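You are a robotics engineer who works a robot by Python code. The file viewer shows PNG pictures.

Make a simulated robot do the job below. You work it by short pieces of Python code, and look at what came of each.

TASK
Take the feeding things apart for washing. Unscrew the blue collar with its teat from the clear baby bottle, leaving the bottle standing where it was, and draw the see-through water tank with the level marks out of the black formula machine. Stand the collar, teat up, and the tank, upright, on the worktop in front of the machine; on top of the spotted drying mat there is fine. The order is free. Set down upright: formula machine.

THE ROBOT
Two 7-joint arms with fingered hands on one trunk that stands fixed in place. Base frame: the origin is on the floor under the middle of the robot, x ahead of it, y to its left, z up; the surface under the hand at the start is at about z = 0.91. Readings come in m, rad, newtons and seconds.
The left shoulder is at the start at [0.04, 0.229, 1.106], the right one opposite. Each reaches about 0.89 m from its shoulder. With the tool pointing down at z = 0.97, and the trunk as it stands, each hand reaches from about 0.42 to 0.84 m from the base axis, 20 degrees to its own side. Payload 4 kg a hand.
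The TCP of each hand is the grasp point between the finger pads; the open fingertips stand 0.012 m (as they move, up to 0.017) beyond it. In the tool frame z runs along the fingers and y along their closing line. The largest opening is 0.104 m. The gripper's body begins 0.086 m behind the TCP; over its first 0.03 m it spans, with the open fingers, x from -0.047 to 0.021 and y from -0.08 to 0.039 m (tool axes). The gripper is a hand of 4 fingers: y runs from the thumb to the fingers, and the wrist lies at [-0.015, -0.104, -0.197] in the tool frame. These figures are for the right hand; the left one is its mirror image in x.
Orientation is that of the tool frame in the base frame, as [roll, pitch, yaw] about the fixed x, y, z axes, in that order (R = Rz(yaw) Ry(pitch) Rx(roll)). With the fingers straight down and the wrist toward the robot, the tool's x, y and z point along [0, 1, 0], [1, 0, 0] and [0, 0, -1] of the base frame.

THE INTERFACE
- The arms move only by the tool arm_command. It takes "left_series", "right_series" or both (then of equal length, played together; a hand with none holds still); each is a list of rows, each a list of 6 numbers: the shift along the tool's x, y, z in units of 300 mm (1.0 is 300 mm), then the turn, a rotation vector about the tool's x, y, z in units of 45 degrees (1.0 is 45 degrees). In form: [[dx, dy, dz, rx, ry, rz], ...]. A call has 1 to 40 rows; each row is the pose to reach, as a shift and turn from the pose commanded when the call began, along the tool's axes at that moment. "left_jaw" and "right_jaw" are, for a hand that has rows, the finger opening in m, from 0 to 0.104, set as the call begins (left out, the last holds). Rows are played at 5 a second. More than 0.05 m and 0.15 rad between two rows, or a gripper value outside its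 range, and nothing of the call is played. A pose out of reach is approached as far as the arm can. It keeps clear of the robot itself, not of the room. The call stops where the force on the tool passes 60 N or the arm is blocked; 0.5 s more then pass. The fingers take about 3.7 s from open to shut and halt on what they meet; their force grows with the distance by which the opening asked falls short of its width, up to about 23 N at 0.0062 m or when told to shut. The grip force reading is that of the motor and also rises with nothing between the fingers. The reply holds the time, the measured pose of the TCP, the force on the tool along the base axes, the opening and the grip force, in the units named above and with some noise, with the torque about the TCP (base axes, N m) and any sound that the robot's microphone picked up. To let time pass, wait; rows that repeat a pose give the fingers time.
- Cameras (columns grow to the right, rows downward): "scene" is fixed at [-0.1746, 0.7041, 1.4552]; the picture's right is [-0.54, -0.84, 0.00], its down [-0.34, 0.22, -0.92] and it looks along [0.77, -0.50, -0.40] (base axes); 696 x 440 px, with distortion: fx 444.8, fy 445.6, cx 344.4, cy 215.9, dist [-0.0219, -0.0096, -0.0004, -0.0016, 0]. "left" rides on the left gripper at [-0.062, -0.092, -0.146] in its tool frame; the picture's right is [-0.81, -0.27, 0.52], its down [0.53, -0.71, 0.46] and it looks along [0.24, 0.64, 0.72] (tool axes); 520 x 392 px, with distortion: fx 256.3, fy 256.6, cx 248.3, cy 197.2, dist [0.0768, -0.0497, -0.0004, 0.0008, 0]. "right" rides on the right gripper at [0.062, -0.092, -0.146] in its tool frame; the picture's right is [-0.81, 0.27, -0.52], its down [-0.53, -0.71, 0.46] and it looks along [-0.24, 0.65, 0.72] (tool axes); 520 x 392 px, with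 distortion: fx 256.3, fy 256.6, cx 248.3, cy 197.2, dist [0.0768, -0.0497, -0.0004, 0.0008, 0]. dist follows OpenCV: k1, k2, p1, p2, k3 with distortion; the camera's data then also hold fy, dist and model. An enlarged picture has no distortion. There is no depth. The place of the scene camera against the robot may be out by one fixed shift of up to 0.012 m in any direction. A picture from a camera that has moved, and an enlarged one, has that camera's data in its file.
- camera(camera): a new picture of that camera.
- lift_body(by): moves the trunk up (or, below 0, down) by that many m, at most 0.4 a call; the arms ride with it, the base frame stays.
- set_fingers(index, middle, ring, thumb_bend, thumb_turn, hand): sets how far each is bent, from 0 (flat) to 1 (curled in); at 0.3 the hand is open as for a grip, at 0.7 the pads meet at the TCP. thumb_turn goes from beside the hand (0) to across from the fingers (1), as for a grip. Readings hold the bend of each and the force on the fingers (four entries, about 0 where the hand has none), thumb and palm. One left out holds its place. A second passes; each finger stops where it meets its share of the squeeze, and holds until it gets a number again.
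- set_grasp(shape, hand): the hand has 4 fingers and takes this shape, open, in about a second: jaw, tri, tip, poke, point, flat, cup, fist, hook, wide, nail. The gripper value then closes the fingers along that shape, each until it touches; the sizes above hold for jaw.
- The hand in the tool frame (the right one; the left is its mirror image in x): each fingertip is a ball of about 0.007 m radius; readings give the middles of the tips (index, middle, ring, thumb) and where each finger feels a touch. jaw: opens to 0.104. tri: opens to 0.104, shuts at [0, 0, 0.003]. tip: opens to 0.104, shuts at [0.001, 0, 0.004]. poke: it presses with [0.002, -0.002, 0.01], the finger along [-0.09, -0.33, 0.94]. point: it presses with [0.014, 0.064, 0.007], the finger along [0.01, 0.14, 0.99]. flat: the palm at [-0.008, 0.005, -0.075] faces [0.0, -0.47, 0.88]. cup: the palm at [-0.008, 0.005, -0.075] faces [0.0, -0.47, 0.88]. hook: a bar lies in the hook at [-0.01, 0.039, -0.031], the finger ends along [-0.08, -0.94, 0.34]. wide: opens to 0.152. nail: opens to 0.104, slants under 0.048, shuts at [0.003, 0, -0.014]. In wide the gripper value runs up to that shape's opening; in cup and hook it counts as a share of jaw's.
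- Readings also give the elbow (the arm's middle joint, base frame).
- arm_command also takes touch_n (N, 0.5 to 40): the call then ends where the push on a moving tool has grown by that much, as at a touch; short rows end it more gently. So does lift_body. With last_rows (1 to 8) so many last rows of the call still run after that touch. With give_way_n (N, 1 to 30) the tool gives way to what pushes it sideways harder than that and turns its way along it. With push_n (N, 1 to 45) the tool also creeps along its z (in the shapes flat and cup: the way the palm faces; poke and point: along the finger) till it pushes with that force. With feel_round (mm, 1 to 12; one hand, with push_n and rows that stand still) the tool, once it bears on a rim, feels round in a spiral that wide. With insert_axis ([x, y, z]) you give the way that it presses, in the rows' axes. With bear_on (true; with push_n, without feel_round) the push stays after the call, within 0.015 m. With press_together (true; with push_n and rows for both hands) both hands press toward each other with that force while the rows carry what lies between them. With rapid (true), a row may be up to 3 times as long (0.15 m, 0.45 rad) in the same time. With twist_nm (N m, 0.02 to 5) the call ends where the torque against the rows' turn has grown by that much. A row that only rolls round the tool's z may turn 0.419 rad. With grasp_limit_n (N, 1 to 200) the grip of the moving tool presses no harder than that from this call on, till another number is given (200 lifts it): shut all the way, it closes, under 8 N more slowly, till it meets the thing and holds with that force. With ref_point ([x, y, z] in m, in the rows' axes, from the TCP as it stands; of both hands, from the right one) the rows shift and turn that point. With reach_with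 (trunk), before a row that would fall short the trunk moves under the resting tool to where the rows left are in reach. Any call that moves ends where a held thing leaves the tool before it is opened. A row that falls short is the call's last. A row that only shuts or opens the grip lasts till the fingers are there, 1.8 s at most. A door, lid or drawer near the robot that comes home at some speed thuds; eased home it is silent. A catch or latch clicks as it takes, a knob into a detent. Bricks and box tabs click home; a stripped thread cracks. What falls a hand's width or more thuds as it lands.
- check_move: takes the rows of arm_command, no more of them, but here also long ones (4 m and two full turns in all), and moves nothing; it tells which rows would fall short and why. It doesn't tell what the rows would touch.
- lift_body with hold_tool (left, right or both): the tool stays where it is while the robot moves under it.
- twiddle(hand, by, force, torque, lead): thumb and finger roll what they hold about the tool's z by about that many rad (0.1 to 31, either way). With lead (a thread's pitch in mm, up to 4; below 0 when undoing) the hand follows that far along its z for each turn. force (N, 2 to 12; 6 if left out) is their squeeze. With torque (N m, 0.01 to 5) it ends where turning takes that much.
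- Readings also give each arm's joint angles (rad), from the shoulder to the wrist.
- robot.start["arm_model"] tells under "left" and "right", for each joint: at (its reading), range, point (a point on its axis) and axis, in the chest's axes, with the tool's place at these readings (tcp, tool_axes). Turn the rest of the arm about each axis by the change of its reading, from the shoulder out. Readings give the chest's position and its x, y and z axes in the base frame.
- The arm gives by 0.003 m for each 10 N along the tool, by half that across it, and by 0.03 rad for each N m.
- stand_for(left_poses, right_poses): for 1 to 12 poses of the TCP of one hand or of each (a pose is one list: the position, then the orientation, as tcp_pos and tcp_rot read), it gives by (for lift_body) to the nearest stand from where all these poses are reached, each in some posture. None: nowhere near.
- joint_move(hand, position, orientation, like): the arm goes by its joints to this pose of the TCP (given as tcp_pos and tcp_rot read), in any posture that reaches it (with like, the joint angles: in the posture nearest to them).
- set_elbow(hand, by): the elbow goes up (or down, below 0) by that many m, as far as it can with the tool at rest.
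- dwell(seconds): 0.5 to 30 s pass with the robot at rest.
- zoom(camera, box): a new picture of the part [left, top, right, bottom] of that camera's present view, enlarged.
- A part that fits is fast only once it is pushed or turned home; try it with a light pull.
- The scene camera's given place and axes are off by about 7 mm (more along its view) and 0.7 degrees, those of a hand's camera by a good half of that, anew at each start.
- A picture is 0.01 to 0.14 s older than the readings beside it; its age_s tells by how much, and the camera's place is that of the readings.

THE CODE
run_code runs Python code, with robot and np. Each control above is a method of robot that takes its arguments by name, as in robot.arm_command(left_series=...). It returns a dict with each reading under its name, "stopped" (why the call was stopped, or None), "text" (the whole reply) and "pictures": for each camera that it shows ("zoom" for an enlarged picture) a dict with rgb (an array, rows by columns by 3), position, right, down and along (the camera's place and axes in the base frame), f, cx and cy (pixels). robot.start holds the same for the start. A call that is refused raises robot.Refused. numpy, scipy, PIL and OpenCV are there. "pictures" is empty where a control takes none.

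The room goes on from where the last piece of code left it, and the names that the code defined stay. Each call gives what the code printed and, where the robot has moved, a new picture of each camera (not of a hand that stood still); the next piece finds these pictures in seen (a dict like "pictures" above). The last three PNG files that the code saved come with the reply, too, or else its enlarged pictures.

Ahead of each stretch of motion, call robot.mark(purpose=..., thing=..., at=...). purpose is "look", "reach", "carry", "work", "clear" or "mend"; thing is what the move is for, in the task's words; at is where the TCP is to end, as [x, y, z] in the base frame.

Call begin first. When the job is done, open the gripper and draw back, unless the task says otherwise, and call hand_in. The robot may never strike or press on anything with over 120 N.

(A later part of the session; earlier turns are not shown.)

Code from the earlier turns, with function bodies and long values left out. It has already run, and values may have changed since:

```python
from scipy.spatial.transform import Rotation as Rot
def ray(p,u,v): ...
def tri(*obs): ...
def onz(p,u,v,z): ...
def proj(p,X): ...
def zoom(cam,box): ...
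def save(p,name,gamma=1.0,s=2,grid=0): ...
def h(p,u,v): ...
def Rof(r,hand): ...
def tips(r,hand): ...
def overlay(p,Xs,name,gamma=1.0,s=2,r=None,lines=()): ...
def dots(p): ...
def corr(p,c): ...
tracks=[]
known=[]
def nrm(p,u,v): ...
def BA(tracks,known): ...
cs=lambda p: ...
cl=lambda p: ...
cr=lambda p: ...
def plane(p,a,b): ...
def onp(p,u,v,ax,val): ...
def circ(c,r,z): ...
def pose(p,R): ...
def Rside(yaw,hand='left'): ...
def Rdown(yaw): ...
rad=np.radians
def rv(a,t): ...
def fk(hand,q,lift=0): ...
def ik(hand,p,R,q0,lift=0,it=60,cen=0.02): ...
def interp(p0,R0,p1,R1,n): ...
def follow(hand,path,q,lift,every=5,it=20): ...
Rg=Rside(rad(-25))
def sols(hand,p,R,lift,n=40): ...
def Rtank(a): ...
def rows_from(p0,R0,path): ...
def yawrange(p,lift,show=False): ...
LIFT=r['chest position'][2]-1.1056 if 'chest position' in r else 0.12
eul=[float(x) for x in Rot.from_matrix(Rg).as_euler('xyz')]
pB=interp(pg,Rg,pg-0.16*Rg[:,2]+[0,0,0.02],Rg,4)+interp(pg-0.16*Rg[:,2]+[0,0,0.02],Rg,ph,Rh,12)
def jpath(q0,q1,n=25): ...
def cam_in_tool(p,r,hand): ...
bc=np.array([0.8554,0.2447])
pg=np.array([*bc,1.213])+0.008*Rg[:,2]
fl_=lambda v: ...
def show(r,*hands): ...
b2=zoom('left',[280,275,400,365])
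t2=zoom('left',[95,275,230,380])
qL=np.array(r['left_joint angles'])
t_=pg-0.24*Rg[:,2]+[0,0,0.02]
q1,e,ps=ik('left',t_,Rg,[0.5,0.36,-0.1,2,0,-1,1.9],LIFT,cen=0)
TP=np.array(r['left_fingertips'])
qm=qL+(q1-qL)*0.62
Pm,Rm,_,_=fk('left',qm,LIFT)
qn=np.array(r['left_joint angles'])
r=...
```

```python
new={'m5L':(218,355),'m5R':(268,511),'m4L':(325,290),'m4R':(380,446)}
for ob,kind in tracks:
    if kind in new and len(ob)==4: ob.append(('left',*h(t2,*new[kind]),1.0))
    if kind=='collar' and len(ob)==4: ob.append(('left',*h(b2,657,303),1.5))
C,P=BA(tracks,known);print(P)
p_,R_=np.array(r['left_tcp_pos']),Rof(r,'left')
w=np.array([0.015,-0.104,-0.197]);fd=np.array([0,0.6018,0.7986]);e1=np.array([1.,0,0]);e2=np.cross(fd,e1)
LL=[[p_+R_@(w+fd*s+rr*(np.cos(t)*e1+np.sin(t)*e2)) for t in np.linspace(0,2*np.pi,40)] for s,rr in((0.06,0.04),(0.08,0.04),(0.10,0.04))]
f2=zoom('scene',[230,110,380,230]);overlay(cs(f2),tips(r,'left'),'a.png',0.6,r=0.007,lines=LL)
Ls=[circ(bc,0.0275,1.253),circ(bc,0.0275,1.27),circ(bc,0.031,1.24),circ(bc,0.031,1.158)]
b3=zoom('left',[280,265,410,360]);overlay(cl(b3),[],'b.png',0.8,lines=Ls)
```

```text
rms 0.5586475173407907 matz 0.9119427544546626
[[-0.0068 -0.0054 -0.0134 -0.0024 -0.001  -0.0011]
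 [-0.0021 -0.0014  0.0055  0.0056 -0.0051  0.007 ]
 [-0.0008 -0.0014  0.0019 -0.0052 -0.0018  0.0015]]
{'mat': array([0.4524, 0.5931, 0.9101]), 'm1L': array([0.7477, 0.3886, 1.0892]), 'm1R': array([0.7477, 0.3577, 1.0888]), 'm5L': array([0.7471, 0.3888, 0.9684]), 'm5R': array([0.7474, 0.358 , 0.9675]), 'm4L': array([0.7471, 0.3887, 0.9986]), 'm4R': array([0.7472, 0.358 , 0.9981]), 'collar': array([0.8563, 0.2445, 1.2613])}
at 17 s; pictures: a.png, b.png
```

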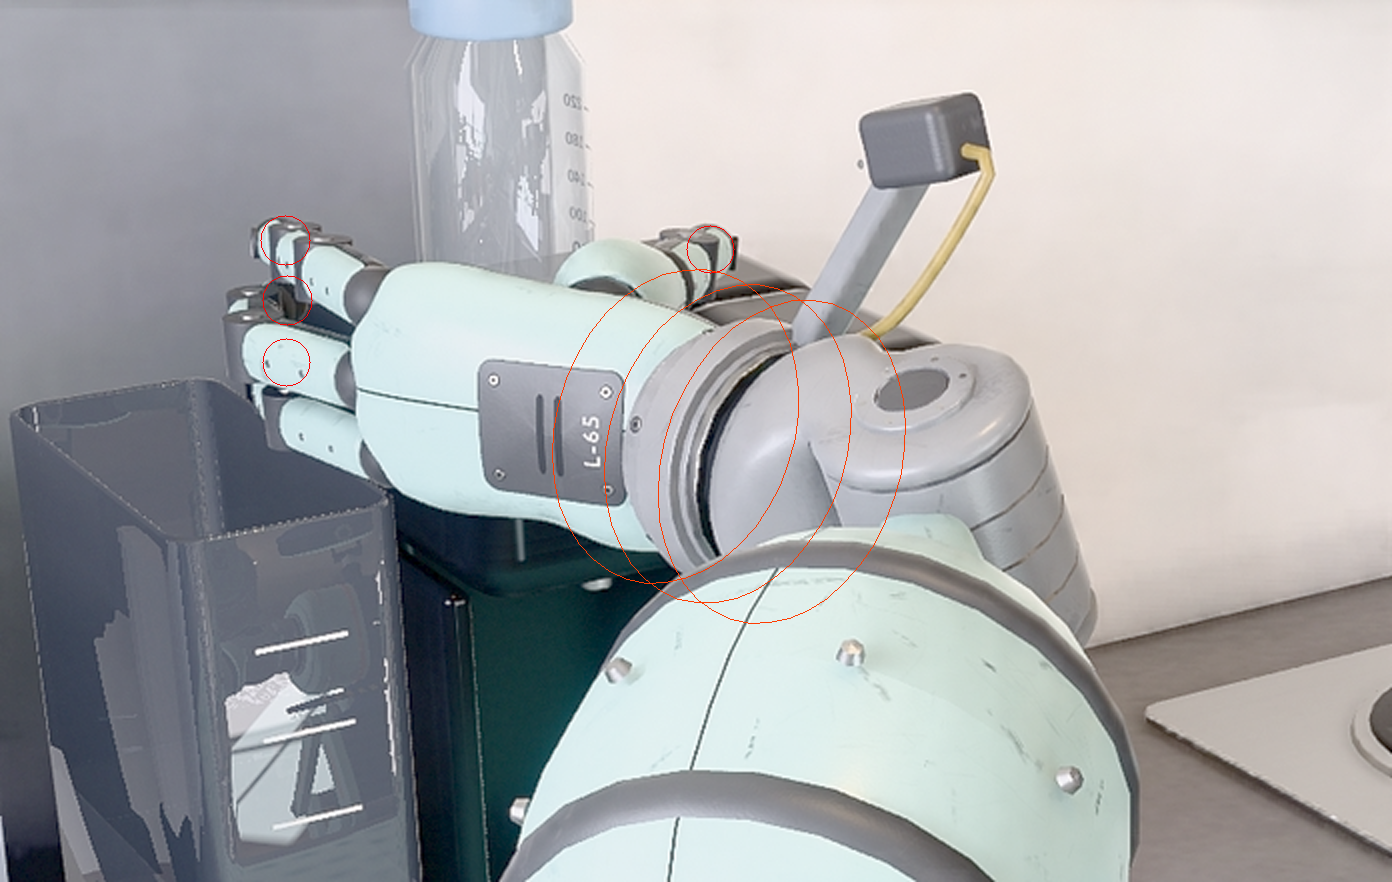

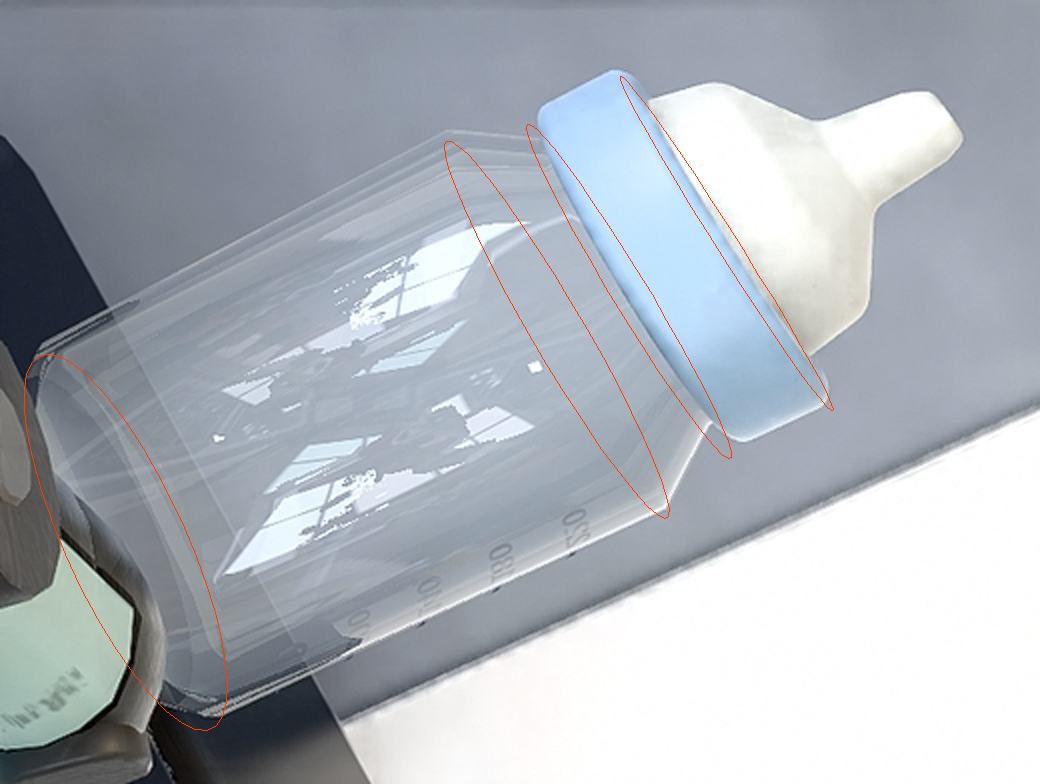

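```python
CMD={'left':(t_.copy(),Rg.copy()),'right':(np.array(r['right_tcp_pos']),Rdown(0))}
def ease(n): 
    s=np.linspace(0,1,n+1)[1:];return s*s*(3-2*s)
def bez(ctrl,s):
    c=[np.array(x,float) for x in ctrl]
    while len(c)>1: c=[a+(b-a)*s for a,b in zip(c[:-1],c[1:])]
    return c[0]
def curve(hand,ctrl,R1=None,n=10,start=None):
    p0,R0=start or CMD[hand];R1=R0 if R1 is None else R1;w=Rot.from_matrix(R1@R0.T).as_rotvec()
    return [(bez([p0]+list(ctrl),s),Rot.from_rotvec(w*s).as_matrix()@R0) for s in ease(n)]
def mk(left=None,right=None):
    kw={}
    for hh,pa in(('left',left),('right',right)):
        if pa is not None: kw[hh+'_series']=[fl_(x) for x in rows_from(*CMD[hh],pa)]
    return kw
def chk(left=None,right=None): print(robot.check_move(**mk(left,right))['text'])
def go(left=None,right=None,**kw):
    global r
    r=robot.arm_command(**mk(left,right),**kw)
    for hh,pa in(('left',left),('right',right)):
        if pa is None: continue
        pm,Rm_=np.array(r[hh+'_tcp_pos']),Rof(r,hh)
        if r['stopped'] is None and np.linalg.norm(pm-pa[-1][0])<0.012 and 'push_n' not in kw and 'give_way_n' not in kw: CMD[hh]=(np.array(pa[-1][0]),pa[-1][1])
        else: CMD[hh]=(pm,Rm_);print('CMD from reading',hh)
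    return r
bc=np.array([0.8556,0.2455]);pg=np.array([*bc,1.219])+0.008*Rg[:,2]
robot.mark(purpose='reach',thing='clear baby bottle',at=fl_(pg))
go(left=curve('left',[pg-0.12*Rg[:,2],pg],n=14));show(r,'left')
f3=zoom('scene',[235,80,335,170]);overlay(cs(f3),tips(r,'left'),'a.png',0.7,r=0.007,lines=Ls)
```

```text
t 21.0 stopped None
   left_tcp_pos: [0.8636, 0.2417, 1.2191]
   left_tcp_rot: [2.069, 1.566, 1.632]
   left_contact_force: [-0.1, -0.5, 0.8]
   left_ft_torque: [0.01, -0.02, 0.0]
   left_gripper_width: 0.1038
   left_gripper_force: 0.1
   left_shape: jaw
   left_bend: [0.3, 0.3, 0.3, 0.3, 0.97]
   left_finger forces: [0.0, 0.0, 0.1, 0.0, 0.1, 0.0]
   left_fingertips: [[-0.0056, 0.0582, 0.0034], [0.0113, 0.0591, 0.0037], [0.0283, 0.0604, 0.0002], [0.0003, -0.0593, 0.0023]]
   left_joint angles: [1.155, 0.412, -0.766, 1.169, -0.237, -0.756, 2.604]
   left_elbow: [0.3457, 0.3475, 1.1181]
   left joints allow a turn about the tool's z of: [0.698, -1.745]
at 21 s; pictures: scene, left, a.png
```

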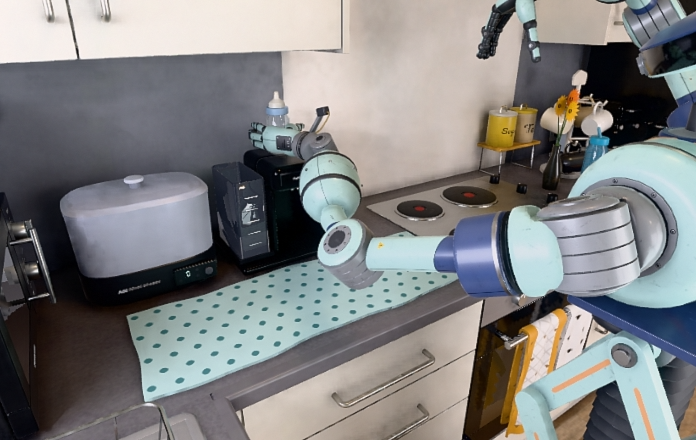

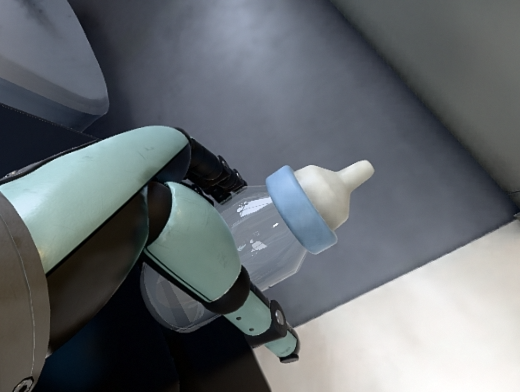

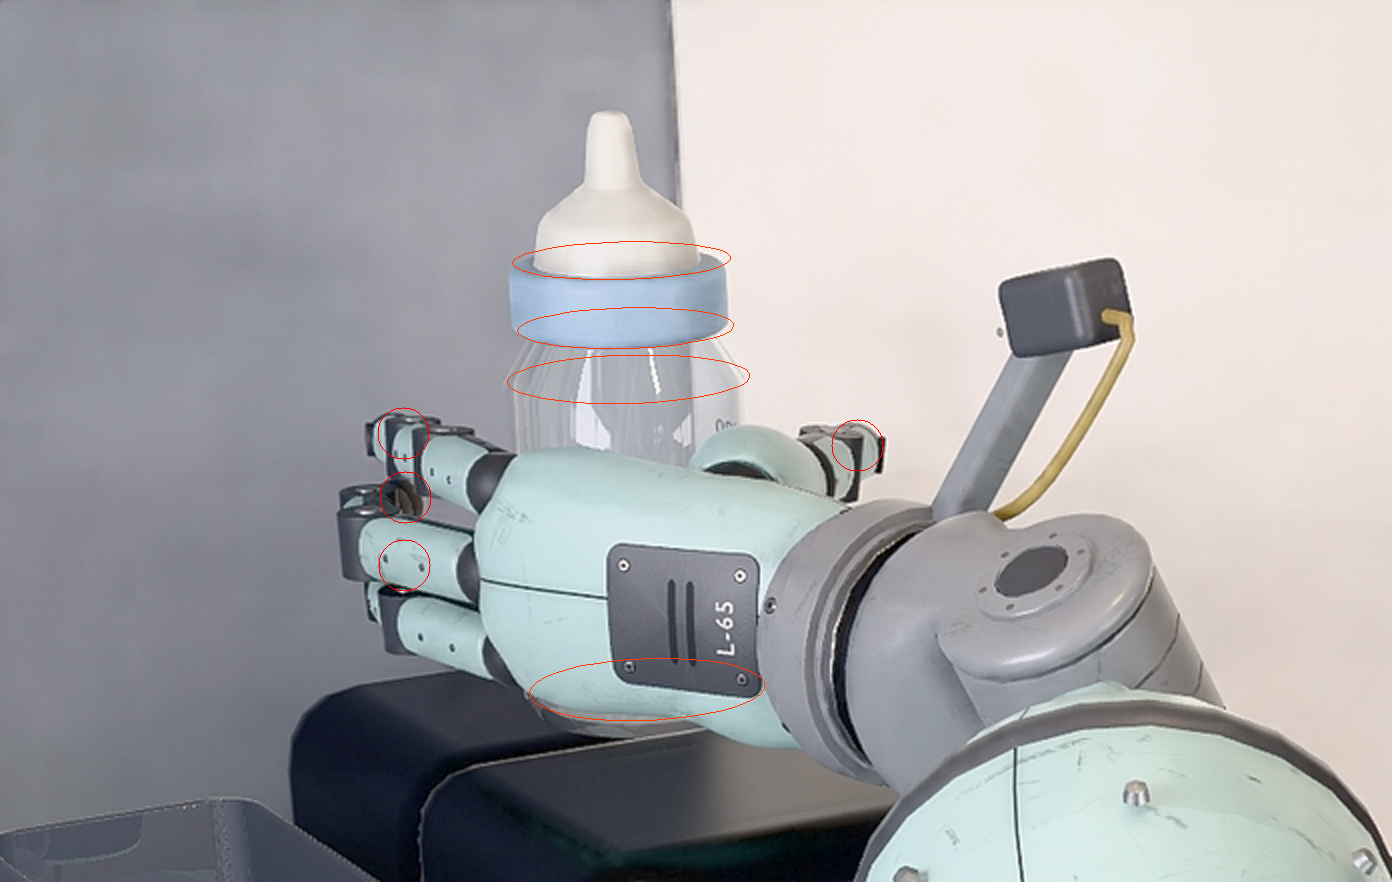

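```python
r_open=r
b4=zoom('left',[130,140,400,345]);overlay(cl(b4),tips(r,'left'),'a.png',0.7,r=0.007,lines=Ls)
go(left=[CMD['left']]*2,left_jaw=0.0);show(r,'left')
b5=zoom('left',[130,140,400,345]);overlay(cl(b5),tips(r,'left'),'b.png',0.7,r=0.007,lines=Ls)
f4=zoom('scene',[235,80,335,170]);overlay(cs(f4),tips(r,'left'),'c.png',0.7,r=0.007,lines=Ls)
```

```text
t 23.7 stopped None
   left_tcp_pos: [0.8637, 0.2416, 1.2192]
   left_tcp_rot: [1.937, 1.564, 1.499]
   left_contact_force: [0.5, 0.4, 0.0]
   left_mean force: [0.17, -0.07, -0.01]
   left_ft_torque: [0.01, 0.0, 0.01]
   left_gripper_width: 0.0443
   left_gripper_force: 22.7
   left_shape: jaw
   left_bend: [0.53, 0.54, 0.53, 0.54, 1.0]
   left_finger forces: [12.3, 6.5, 3.1, 0.1, 21.0, 0.0]
   left_fingertips: [[-0.0063, 0.0294, 0.0044], [0.0109, 0.0287, 0.0029], [0.028, 0.0295, -0.0005], [-0.0015, -0.0308, 0.0028]]
   left_touch: [[-0.0064, 0.0254, 0.0023], [0.0117, 0.0243, 0.0027], [0.0289, 0.0252, -0.0033], [-0.0003, -0.0271, -0.0019]]
   left_joint angles: [1.157, 0.412, -0.766, 1.168, -0.239, -0.756, 2.604]
   left_elbow: [0.3457, 0.3475, 1.1181]
   left joints allow a turn about the tool's z of: [0.698, -1.745]
at 24 s; pictures: scene, left, a.png, b.png, c.png
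```

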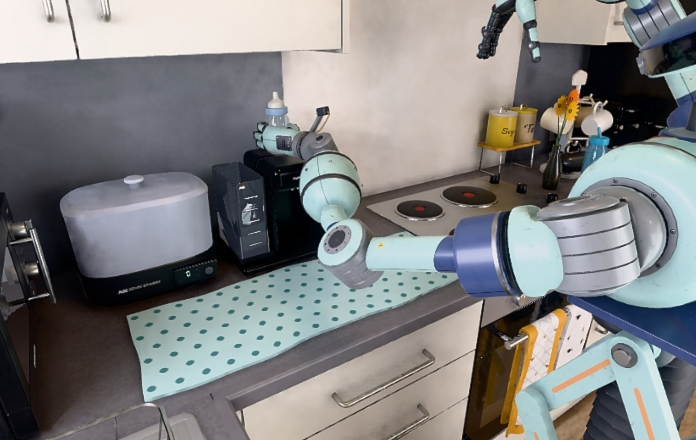

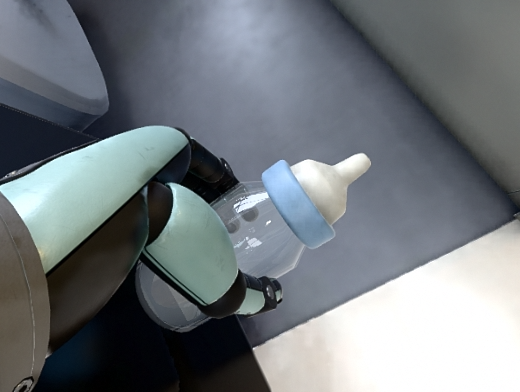

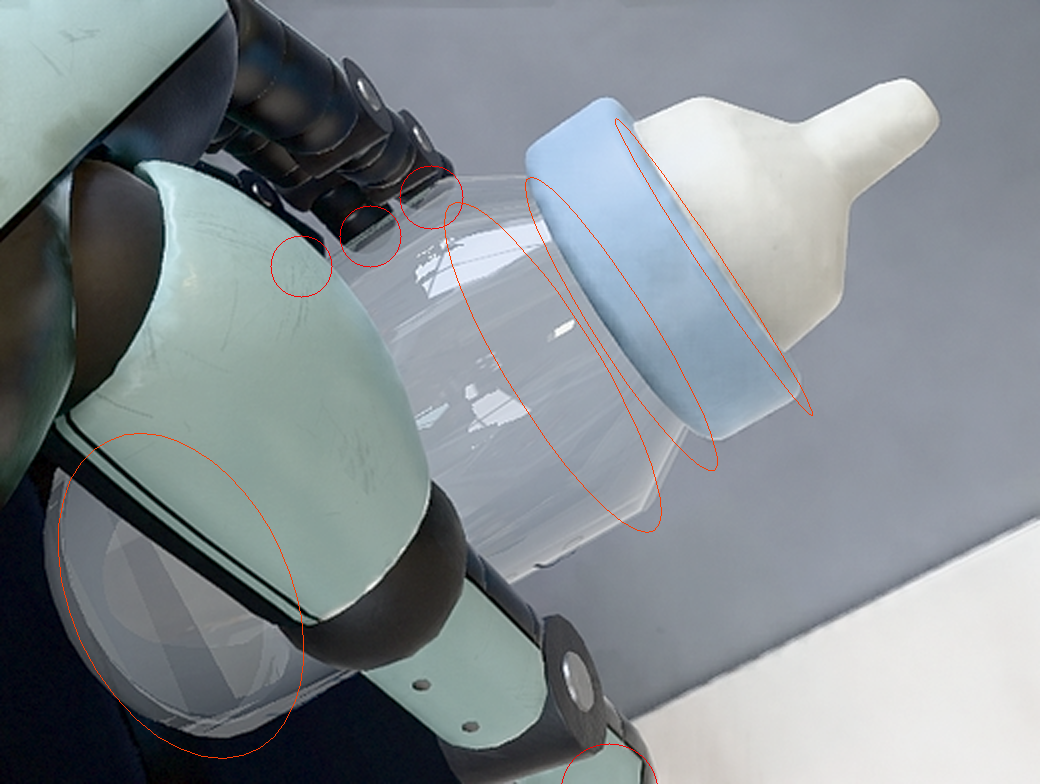

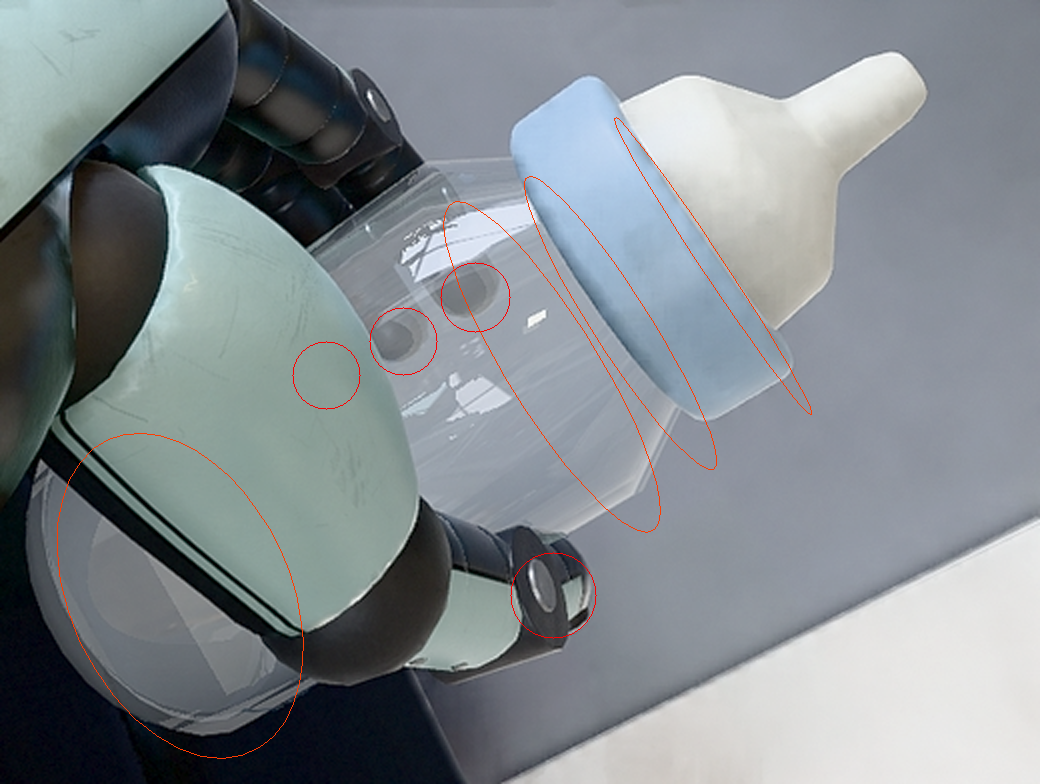

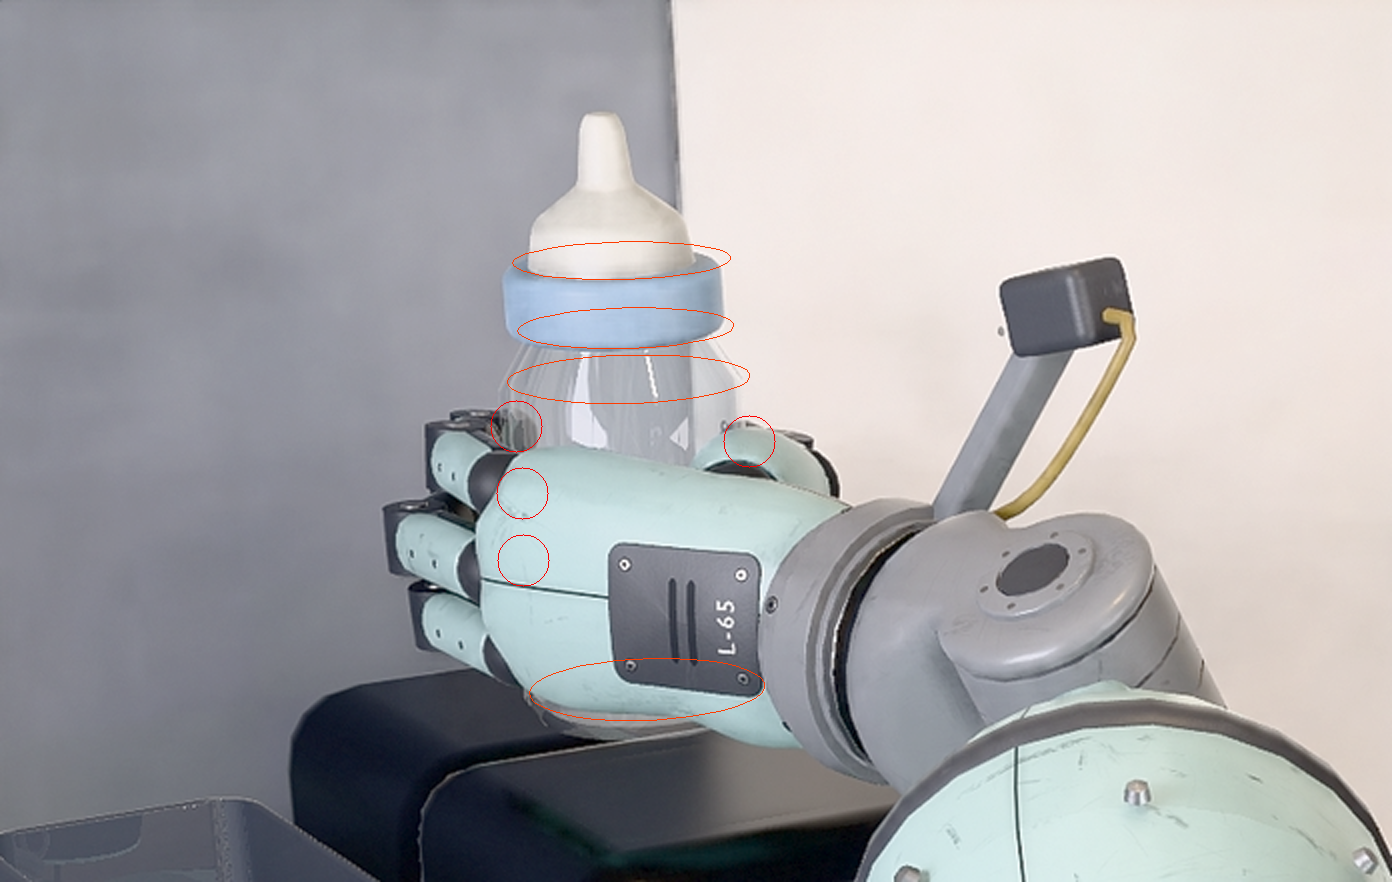

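```python
r_closed=r
def turn(c,a0,a1,n,dz=0,off=np.zeros(3),Rt=np.eye(3)):
    out=[]
    for s in np.linspace(0,1,n+1)[1:]:
        R=Rt@Rdown(rad(a0+(a1-a0)*s));out.append((np.array(c)+Rt@[0,0,dz*s]-R@off,R))
    return out
for c in([0.49,0.0,1.11],[0.47,0.0,1.09],[0.49,-0.04,1.09]):
    pa=interp(*CMD['right'],c,Rdown(rad(-90)),8)+turn(c,-90,240,22)
    print(c);chk(right=pa)
    up=pg+[0,0,0.025]
    chk(left=interp(pg,Rg,up-0.16*Rg[:,2],Rg,4)+interp(up-0.16*Rg[:,2],Rg,np.array(c)-[0,0.01,0.046],Rside(rad(-80)),10))
```

```text
[0.49, 0.0, 1.11]
right hand would fall short: row 27, 28, 29 (row 27: joint 3, 7 at its end (1 is at the shoulder); short by 0.002 m and 0.593 rad; another posture of the arm reaches the last pose; with reach_with the robot looks for a place from which the rows are in reach)
right fingertips at the last pose, as now bent (base frame): [[0.465, -0.053, 1.109], [0.449, -0.045, 1.108], [0.435, -0.037, 1.112], [0.518, 0.051, 1.11]]
every row is in reach
left fingertips at the last pose, as now bent (base frame): [[0.519, -0.009, 1.07], [0.519, -0.008, 1.053], [0.519, -0.005, 1.036], [0.46, -0.018, 1.065]]
[0.47, 0.0, 1.09]
right hand would fall short: row 27, 28, 29 (row 27: joint 3, 7 at its end (1 is at the shoulder); short by 0.002 m and 0.628 rad; another posture of the arm reaches the last pose; with reach_with the robot looks for a place from which the rows are in reach)
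right fingertips at the last pose, as now bent (base frame): [[0.445, -0.053, 1.089], [0.429, -0.045, 1.088], [0.415, -0.037, 1.092], [0.498, 0.051, 1.09]]
every row is in reach
left fingertips at the last pose, as now bent (base frame): [[0.499, -0.009, 1.05], [0.499, -0.008, 1.033], [0.5, -0.005, 1.016], [0.44, -0.018, 1.045]]
[0.49, -0.04, 1.09]
right hand would fall short: row 27, 28, 29 (row 27: joint 3, 7 at its end (1 is at the shoulder); short by 0.002 m and 0.593 rad; another posture of the arm reaches the last pose; with reach_with the robot looks for a place from which the rows are in reach)
right fingertips at the last pose, as now bent (base frame): [[0.465, -0.093, 1.089], [0.449, -0.085, 1.088], [0.435, -0.077, 1.092], [0.518, 0.011, 1.09]]
every row is in reach
left fingertips at the last pose, as now bent (base frame): [[0.519, -0.049, 1.05], [0.519, -0.048, 1.033], [0.519, -0.045, 1.016], [0.46, -0.058, 1.045]]
at 24 s; pictures: scene
```

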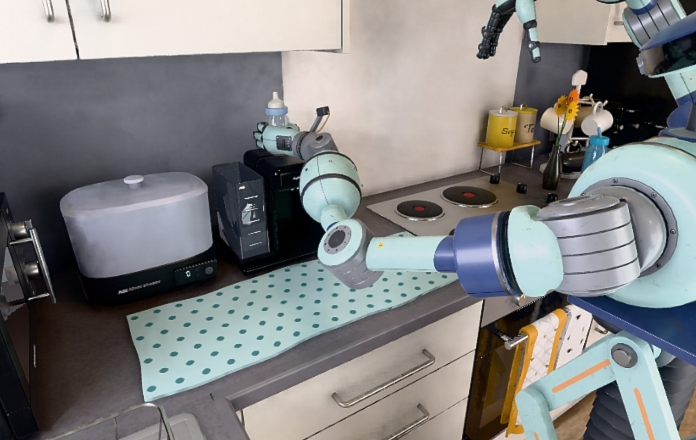

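```python
ph=np.array([0.492,-0.011,1.064]);Rh=Rside(rad(-80))
pl=curve('left',[pg+[0,0,0.06],[0.62,0.28,1.30],[0.50,0.10,1.12],ph],Rh,26)
pr=curve('right',[[0.49,-0.01,1.33],[0.49,0.0,1.21]],Rdown(rad(-70)),26)
print([tuple(np.round(p,3).tolist()) for p,_ in pl[:18]])
t=robot.check_move(**mk(pl,pr))['text'];print(t)
if 'every row' in t:
    robot.mark(purpose='carry',thing='clear baby bottle',at=fl_(ph))
    go(left=pl,right=pr);show(r,'left','right')
```

```text
[(0.863, 0.242, 1.22), (0.862, 0.242, 1.223), (0.861, 0.242, 1.227), (0.857, 0.243, 1.233), (0.851, 0.243, 1.239), (0.84, 0.244, 1.246), (0.824, 0.244, 1.251), (0.804, 0.243, 1.255), (0.78, 0.241, 1.257), (0.752, 0.237, 1.255), (0.722, 0.229, 1.25), (0.69, 0.219, 1.242), (0.658, 0.205, 1.23), (0.627, 0.188, 1.215), (0.598, 0.168, 1.197), (0.573, 0.146, 1.178), (0.551, 0.122, 1.158), (0.533, 0.099, 1.139)]
every row is in reach
left fingertips at the last pose, as now bent (base frame): [[0.521, -0.01, 1.07], [0.521, -0.009, 1.053], [0.522, -0.006, 1.036], [0.462, -0.019, 1.065]]
right fingertips at the last pose, as now bent (base frame): [[0.514, -0.052, 1.209], [0.498, -0.059, 1.208], [0.482, -0.065, 1.212], [0.468, 0.056, 1.21]]
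t 29.8 stopped None
   left_tcp_pos: [0.4921, -0.0099, 1.0636]
   left_tcp_rot: [1.067, 1.569, -0.327]
   left_contact_force: [-0.1, -0.2, -0.1]
   left_ft_torque: [-0.02, 0.0, 0.01]
   left_gripper_width: 0.0422
   left_gripper_force: 22.6
   left_shape: jaw
   left_bend: [0.54, 0.54, 0.53, 0.55, 1.0]
   left_finger forces: [12.8, 6.8, 3.6, 0.1, 22.8, 0.1]
   left_fingertips: [[-0.0055, 0.0278, 0.0038], [0.0108, 0.0272, 0.0039], [0.0265, 0.0288, 0.0005], [-0.0004, -0.032, 0.003]]
   left_touch: [[-0.0063, 0.0241, 0.0032], [0.0112, 0.0246, 0.0018], [0.0267, 0.0253, -0.0021], [-0.0001, -0.0285, -0.002]]
   left_joint angles: [0.478, 0.705, -0.904, 2.208, -0.145, -0.449, 2.494]
   left_elbow: [0.1865, 0.4358, 0.9888]
   right_tcp_pos: [0.4892, 0.0008, 1.2133]
   right_tcp_rot: [3.135, 0.0, 0.348]
   right_contact_force: [-0.3, 0.3, -0.8]
   right_ft_torque: [0.0, 0.01, 0.01]
   right_gripper_width: 0.1038
   right_gripper_force: 0.0
   right_shape: jaw
   right_bend: [0.3, 0.3, 0.3, 0.3, 0.97]
   right_finger forces: [0.0, 0.0, 0.0, 0.0, 0.0, 0.0]
   right_fingertips: [[0.0066, 0.0583, 0.0029], [-0.0102, 0.0589, 0.0042], [-0.028, 0.0595, 0.0003], [-0.0003, -0.0589, 0.0019]]
   right_joint angles: [2.328, -0.016, -1.944, 1.459, 1.963, -1.88, 2.442]
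   right_elbow: [0.2976, -0.1946, 1.4542]
   left joints allow a turn about the tool's z of: [6.283, -2.967]
   right joints allow a turn about the tool's z of: [0.873, -4.189]
at 30 s; pictures: scene, right, left
```

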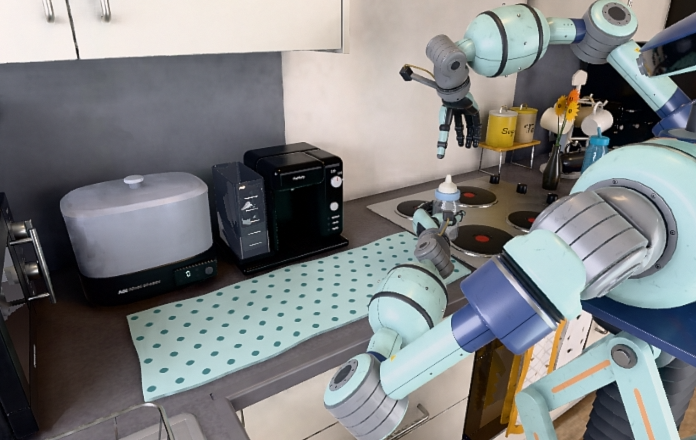

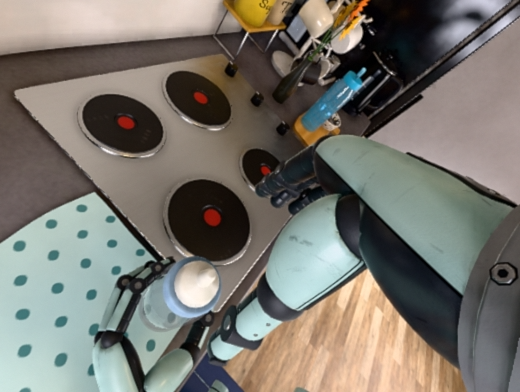

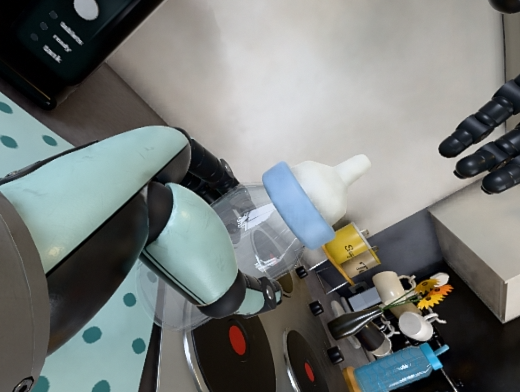

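```python
robot.mark(purpose='reach',thing='blue collar with its teat',at=[0.49,0.0,1.11])
r=robot.set_grasp(shape='tri',hand='right');print(r['right_fingertips'],r['right_tcp_pos'],r['right_tcp_rot'],r['left_tcp_pos'])
r_hold=r
c0=np.array([0.4905,0.002]);zc=1.0636+0.0435
Lh=[circ(c0,0.0275,zc-0.0085),circ(c0,0.0275,zc+0.0085),circ(c0,0.031,zc-0.104),[np.r_[c0,zc],np.r_[c0,zc+0.046]]]
TT=list(tips(r,'left'))+list(tips(r,'right'))
h1=zoom('scene',[400,130,500,240]);h2=zoom('right',[100,235,260,375]);h3=zoom('left',[215,90,520,300])
overlay(cs(h1),TT,'a.png',0.8,r=0.007,lines=Lh);overlay(cr(h2),TT,'b.png',0.8,r=0.007,lines=Lh);overlay(cl(h3),TT,'c.png',0.8,r=0.007,lines=Lh)
```

```text
[[0.0092, 0.0575, 0.0028], [-0.009, 0.059, 0.0038], [-0.0263, -0.0079, -0.0512], [-0.0003, -0.0589, 0.0019]] [0.4893, 0.0006, 1.2134] [3.135, 0.0, 0.348] [0.492, -0.0101, 1.0636]
at 31 s; pictures: scene, a.png, b.png, c.png
```

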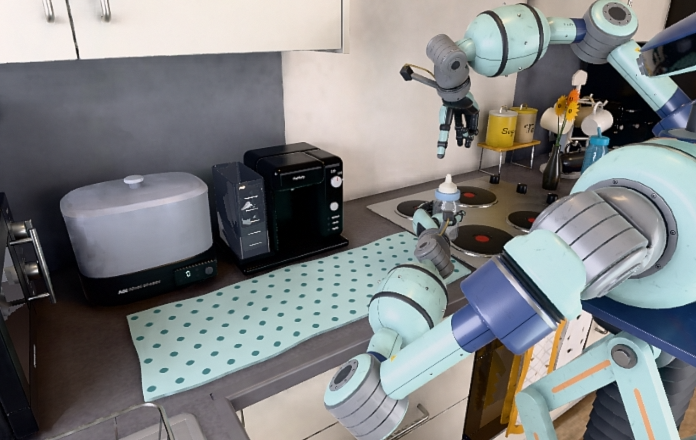

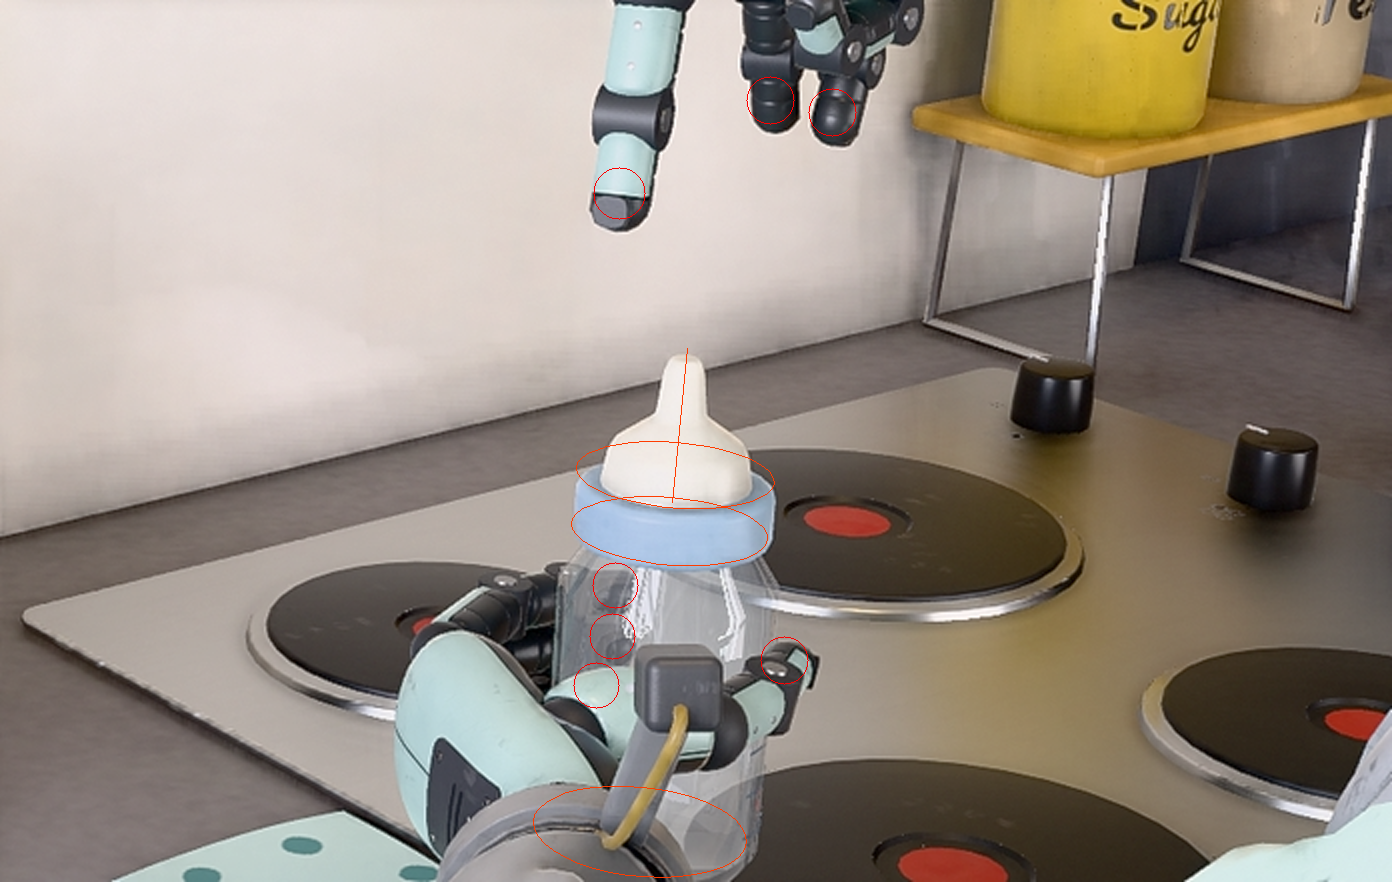

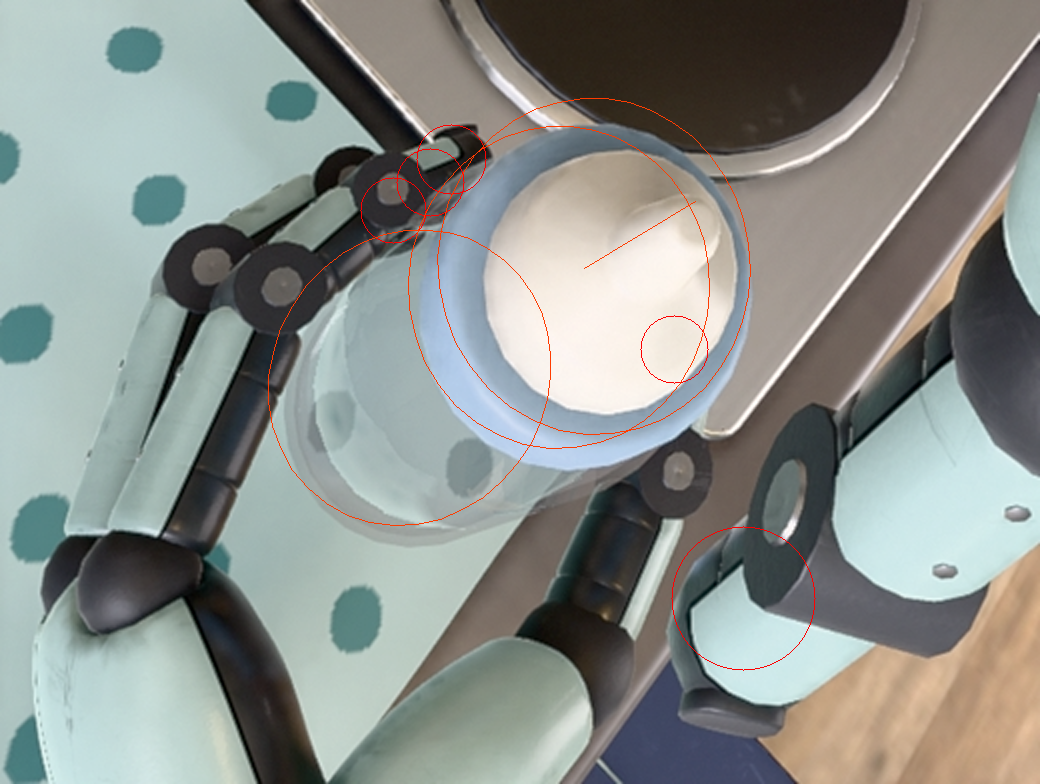

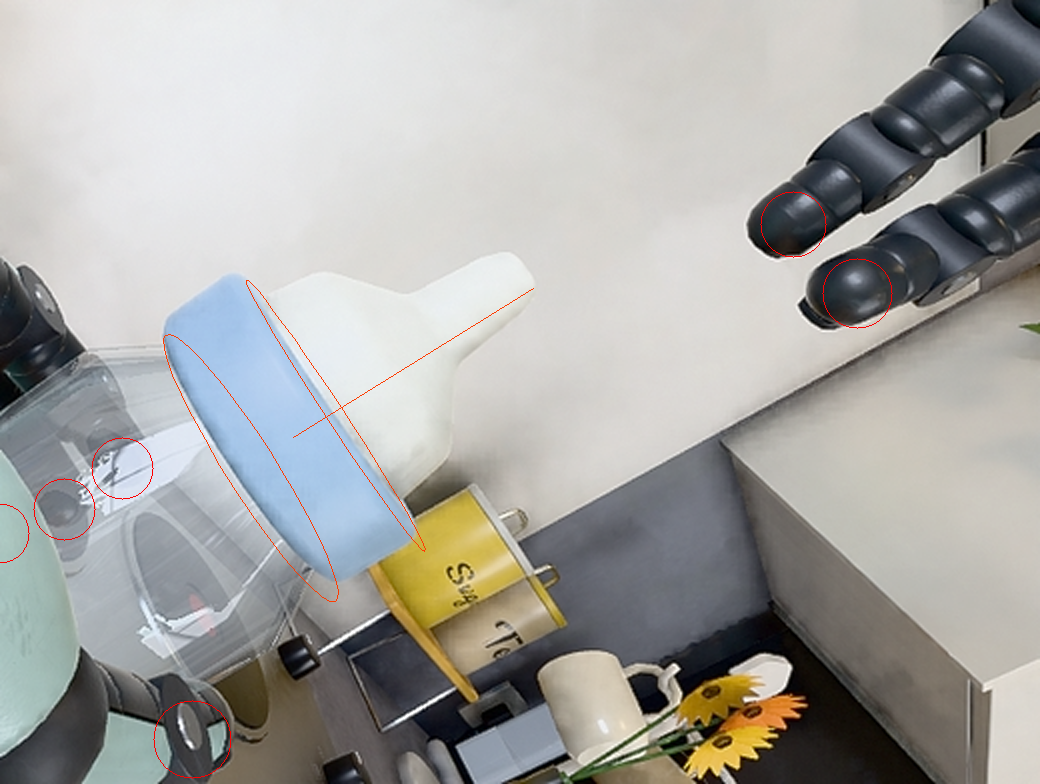

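```python
for nm,a,b,c in(('teat2',(684,358),(700,228),(521,268)),('col2',(675,510),(586,296),(286,423)),('pip',(505,580),(281,286),(38,290)),('tip',(778,668),(680,470),(188,727))):
    tracks.append(([('scene',*h(h1,*a),1.5),('right',*h(h2,*b),1.5),('left',*h(h3,*c),1.5)],nm))
TR=tips(r_hold,'right');TL=tips(r_closed,'left')
known+= [('left',*h(h3,783,222),TR[0],4),('left',*h(h3,843,291),TR[1],4),('scene',*h(h1,775,108),TR[0],4),('scene',*h(h1,835,120),TR[1],4),('scene',*h(h1,620,204),TR[3],4),
 ('left',*h(b5,468,291),TL[0],3),('left',*h(b5,398,341),TL[1],3)]
C,P=BA(tracks,known);print(P)
print('collar in left tool',Rof(r,'left').T@(P['col2']-r['left_tcp_pos']))
print('bottom',onz(*h(cr(h2),425,398),zc-0.104))
```

```text
rms 0.6057682816106841 matz 0.914739038497303
[[-0.0077 -0.0055 -0.0089 -0.0008  0.0004 -0.0016]
 [-0.0006  0.0017  0.0049  0.0121 -0.0066  0.0052]
 [-0.0028 -0.0022  0.0019 -0.0053  0.001   0.0018]]
{'mat': array([0.4532, 0.5905, 0.9121]), 'm1L': array([0.7463, 0.3874, 1.091 ]), 'm1R': array([0.7463, 0.3566, 1.0906]), 'm5L': array([0.746 , 0.3873, 0.9707]), 'm5R': array([0.7464, 0.3566, 0.9699]), 'm4L': array([0.746 , 0.3873, 1.0008]), 'm4R': array([0.7461, 0.3567, 1.0004]), 'collar': array([0.8548, 0.2442, 1.2623]), 'teat2': array([0.4889, 0.0051, 1.1529]), 'col2': array([0.4879, 0.0048, 1.1077]), 'pip': array([0.5246, 0.0324, 1.0805]), 'tip': array([4.4800e-01, 1.0000e-04, 1.0726e+00])}
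collar in left tool [-0.04413864 -0.00135136 -0.01528347]
bottom [0.4861 0.0047 1.0031]
at 31 s; pictures: none, as the robot has not moved
```

```python
cc=np.array([0.488,0.005,1.1105])
CMD['right']=(np.array(r['right_tcp_pos']),Rdown(rad(-70)))
pa=curve('right',[cc+[0,0,0.05],cc],Rdown(rad(-105)),10)
chk(right=pa+turn(cc,-105,175,20))
go(right=pa,right_jaw=0.08);show(r,'right')
TT=list(tips(r,'right'))
h1=zoom('scene',[400,130,500,240]);h2=zoom('right',[130,150,330,350]);h3=zoom('left',[215,90,420,340])
overlay(cs(h1),TT,'a.png',0.8,r=0.007);overlay(cr(h2),TT,'b.png',0.8,r=0.007,lines=[circ(r['right_tcp_pos'],0.0275,1.116)]);overlay(cl(h3),TT,'c.png',0.8,r=0.007)
```

```text
right hand would fall short: row 26, 27, 28, 29, 30 (row 26: joint 3, 7 at its end (1 is at the shoulder); short by 0.001 m and 1.92 rad; another posture of the arm reaches the last pose; with reach_with the robot looks for a place from which the rows are in reach)
right fingertips at the last pose, as now bent (base frame): [[0.429, 0.001, 1.106], [0.429, 0.019, 1.105], [0.497, 0.029, 1.16], [0.546, -0.001, 1.107]]
t 33.1 stopped None
   right_tcp_pos: [0.4873, 0.0038, 1.1098]
   right_tcp_rot: [-3.141, 0.003, -0.254]
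   right_contact_force: [0.0, 0.2, 0.8]
   right_ft_torque: [0.01, 0.01, 0.0]
   right_gripper_width: 0.0783
   right_gripper_force: 0.0
   right_shape: tri
   right_bend: [0.39, 0.39, 0.95, 0.4, 0.99]
   right_finger forces: [0.0, 0.0, 0.1, 0.0, 0.0, 0.0]
   right_fingertips: [[0.0092, 0.0467, 0.0041], [-0.0088, 0.0468, 0.0037], [-0.0253, -0.0072, -0.0555], [-0.0004, -0.048, 0.0033]]
   right_joint angles: [2.016, -0.07, -1.92, 1.3, 2.047, -1.997, 3.054]
   right_elbow: [0.3534, -0.1751, 1.3653]
   right joints allow a turn about the tool's z of: [0.349, -5.76]
at 33 s; pictures: scene, right, a.png, b.png, c.png
```

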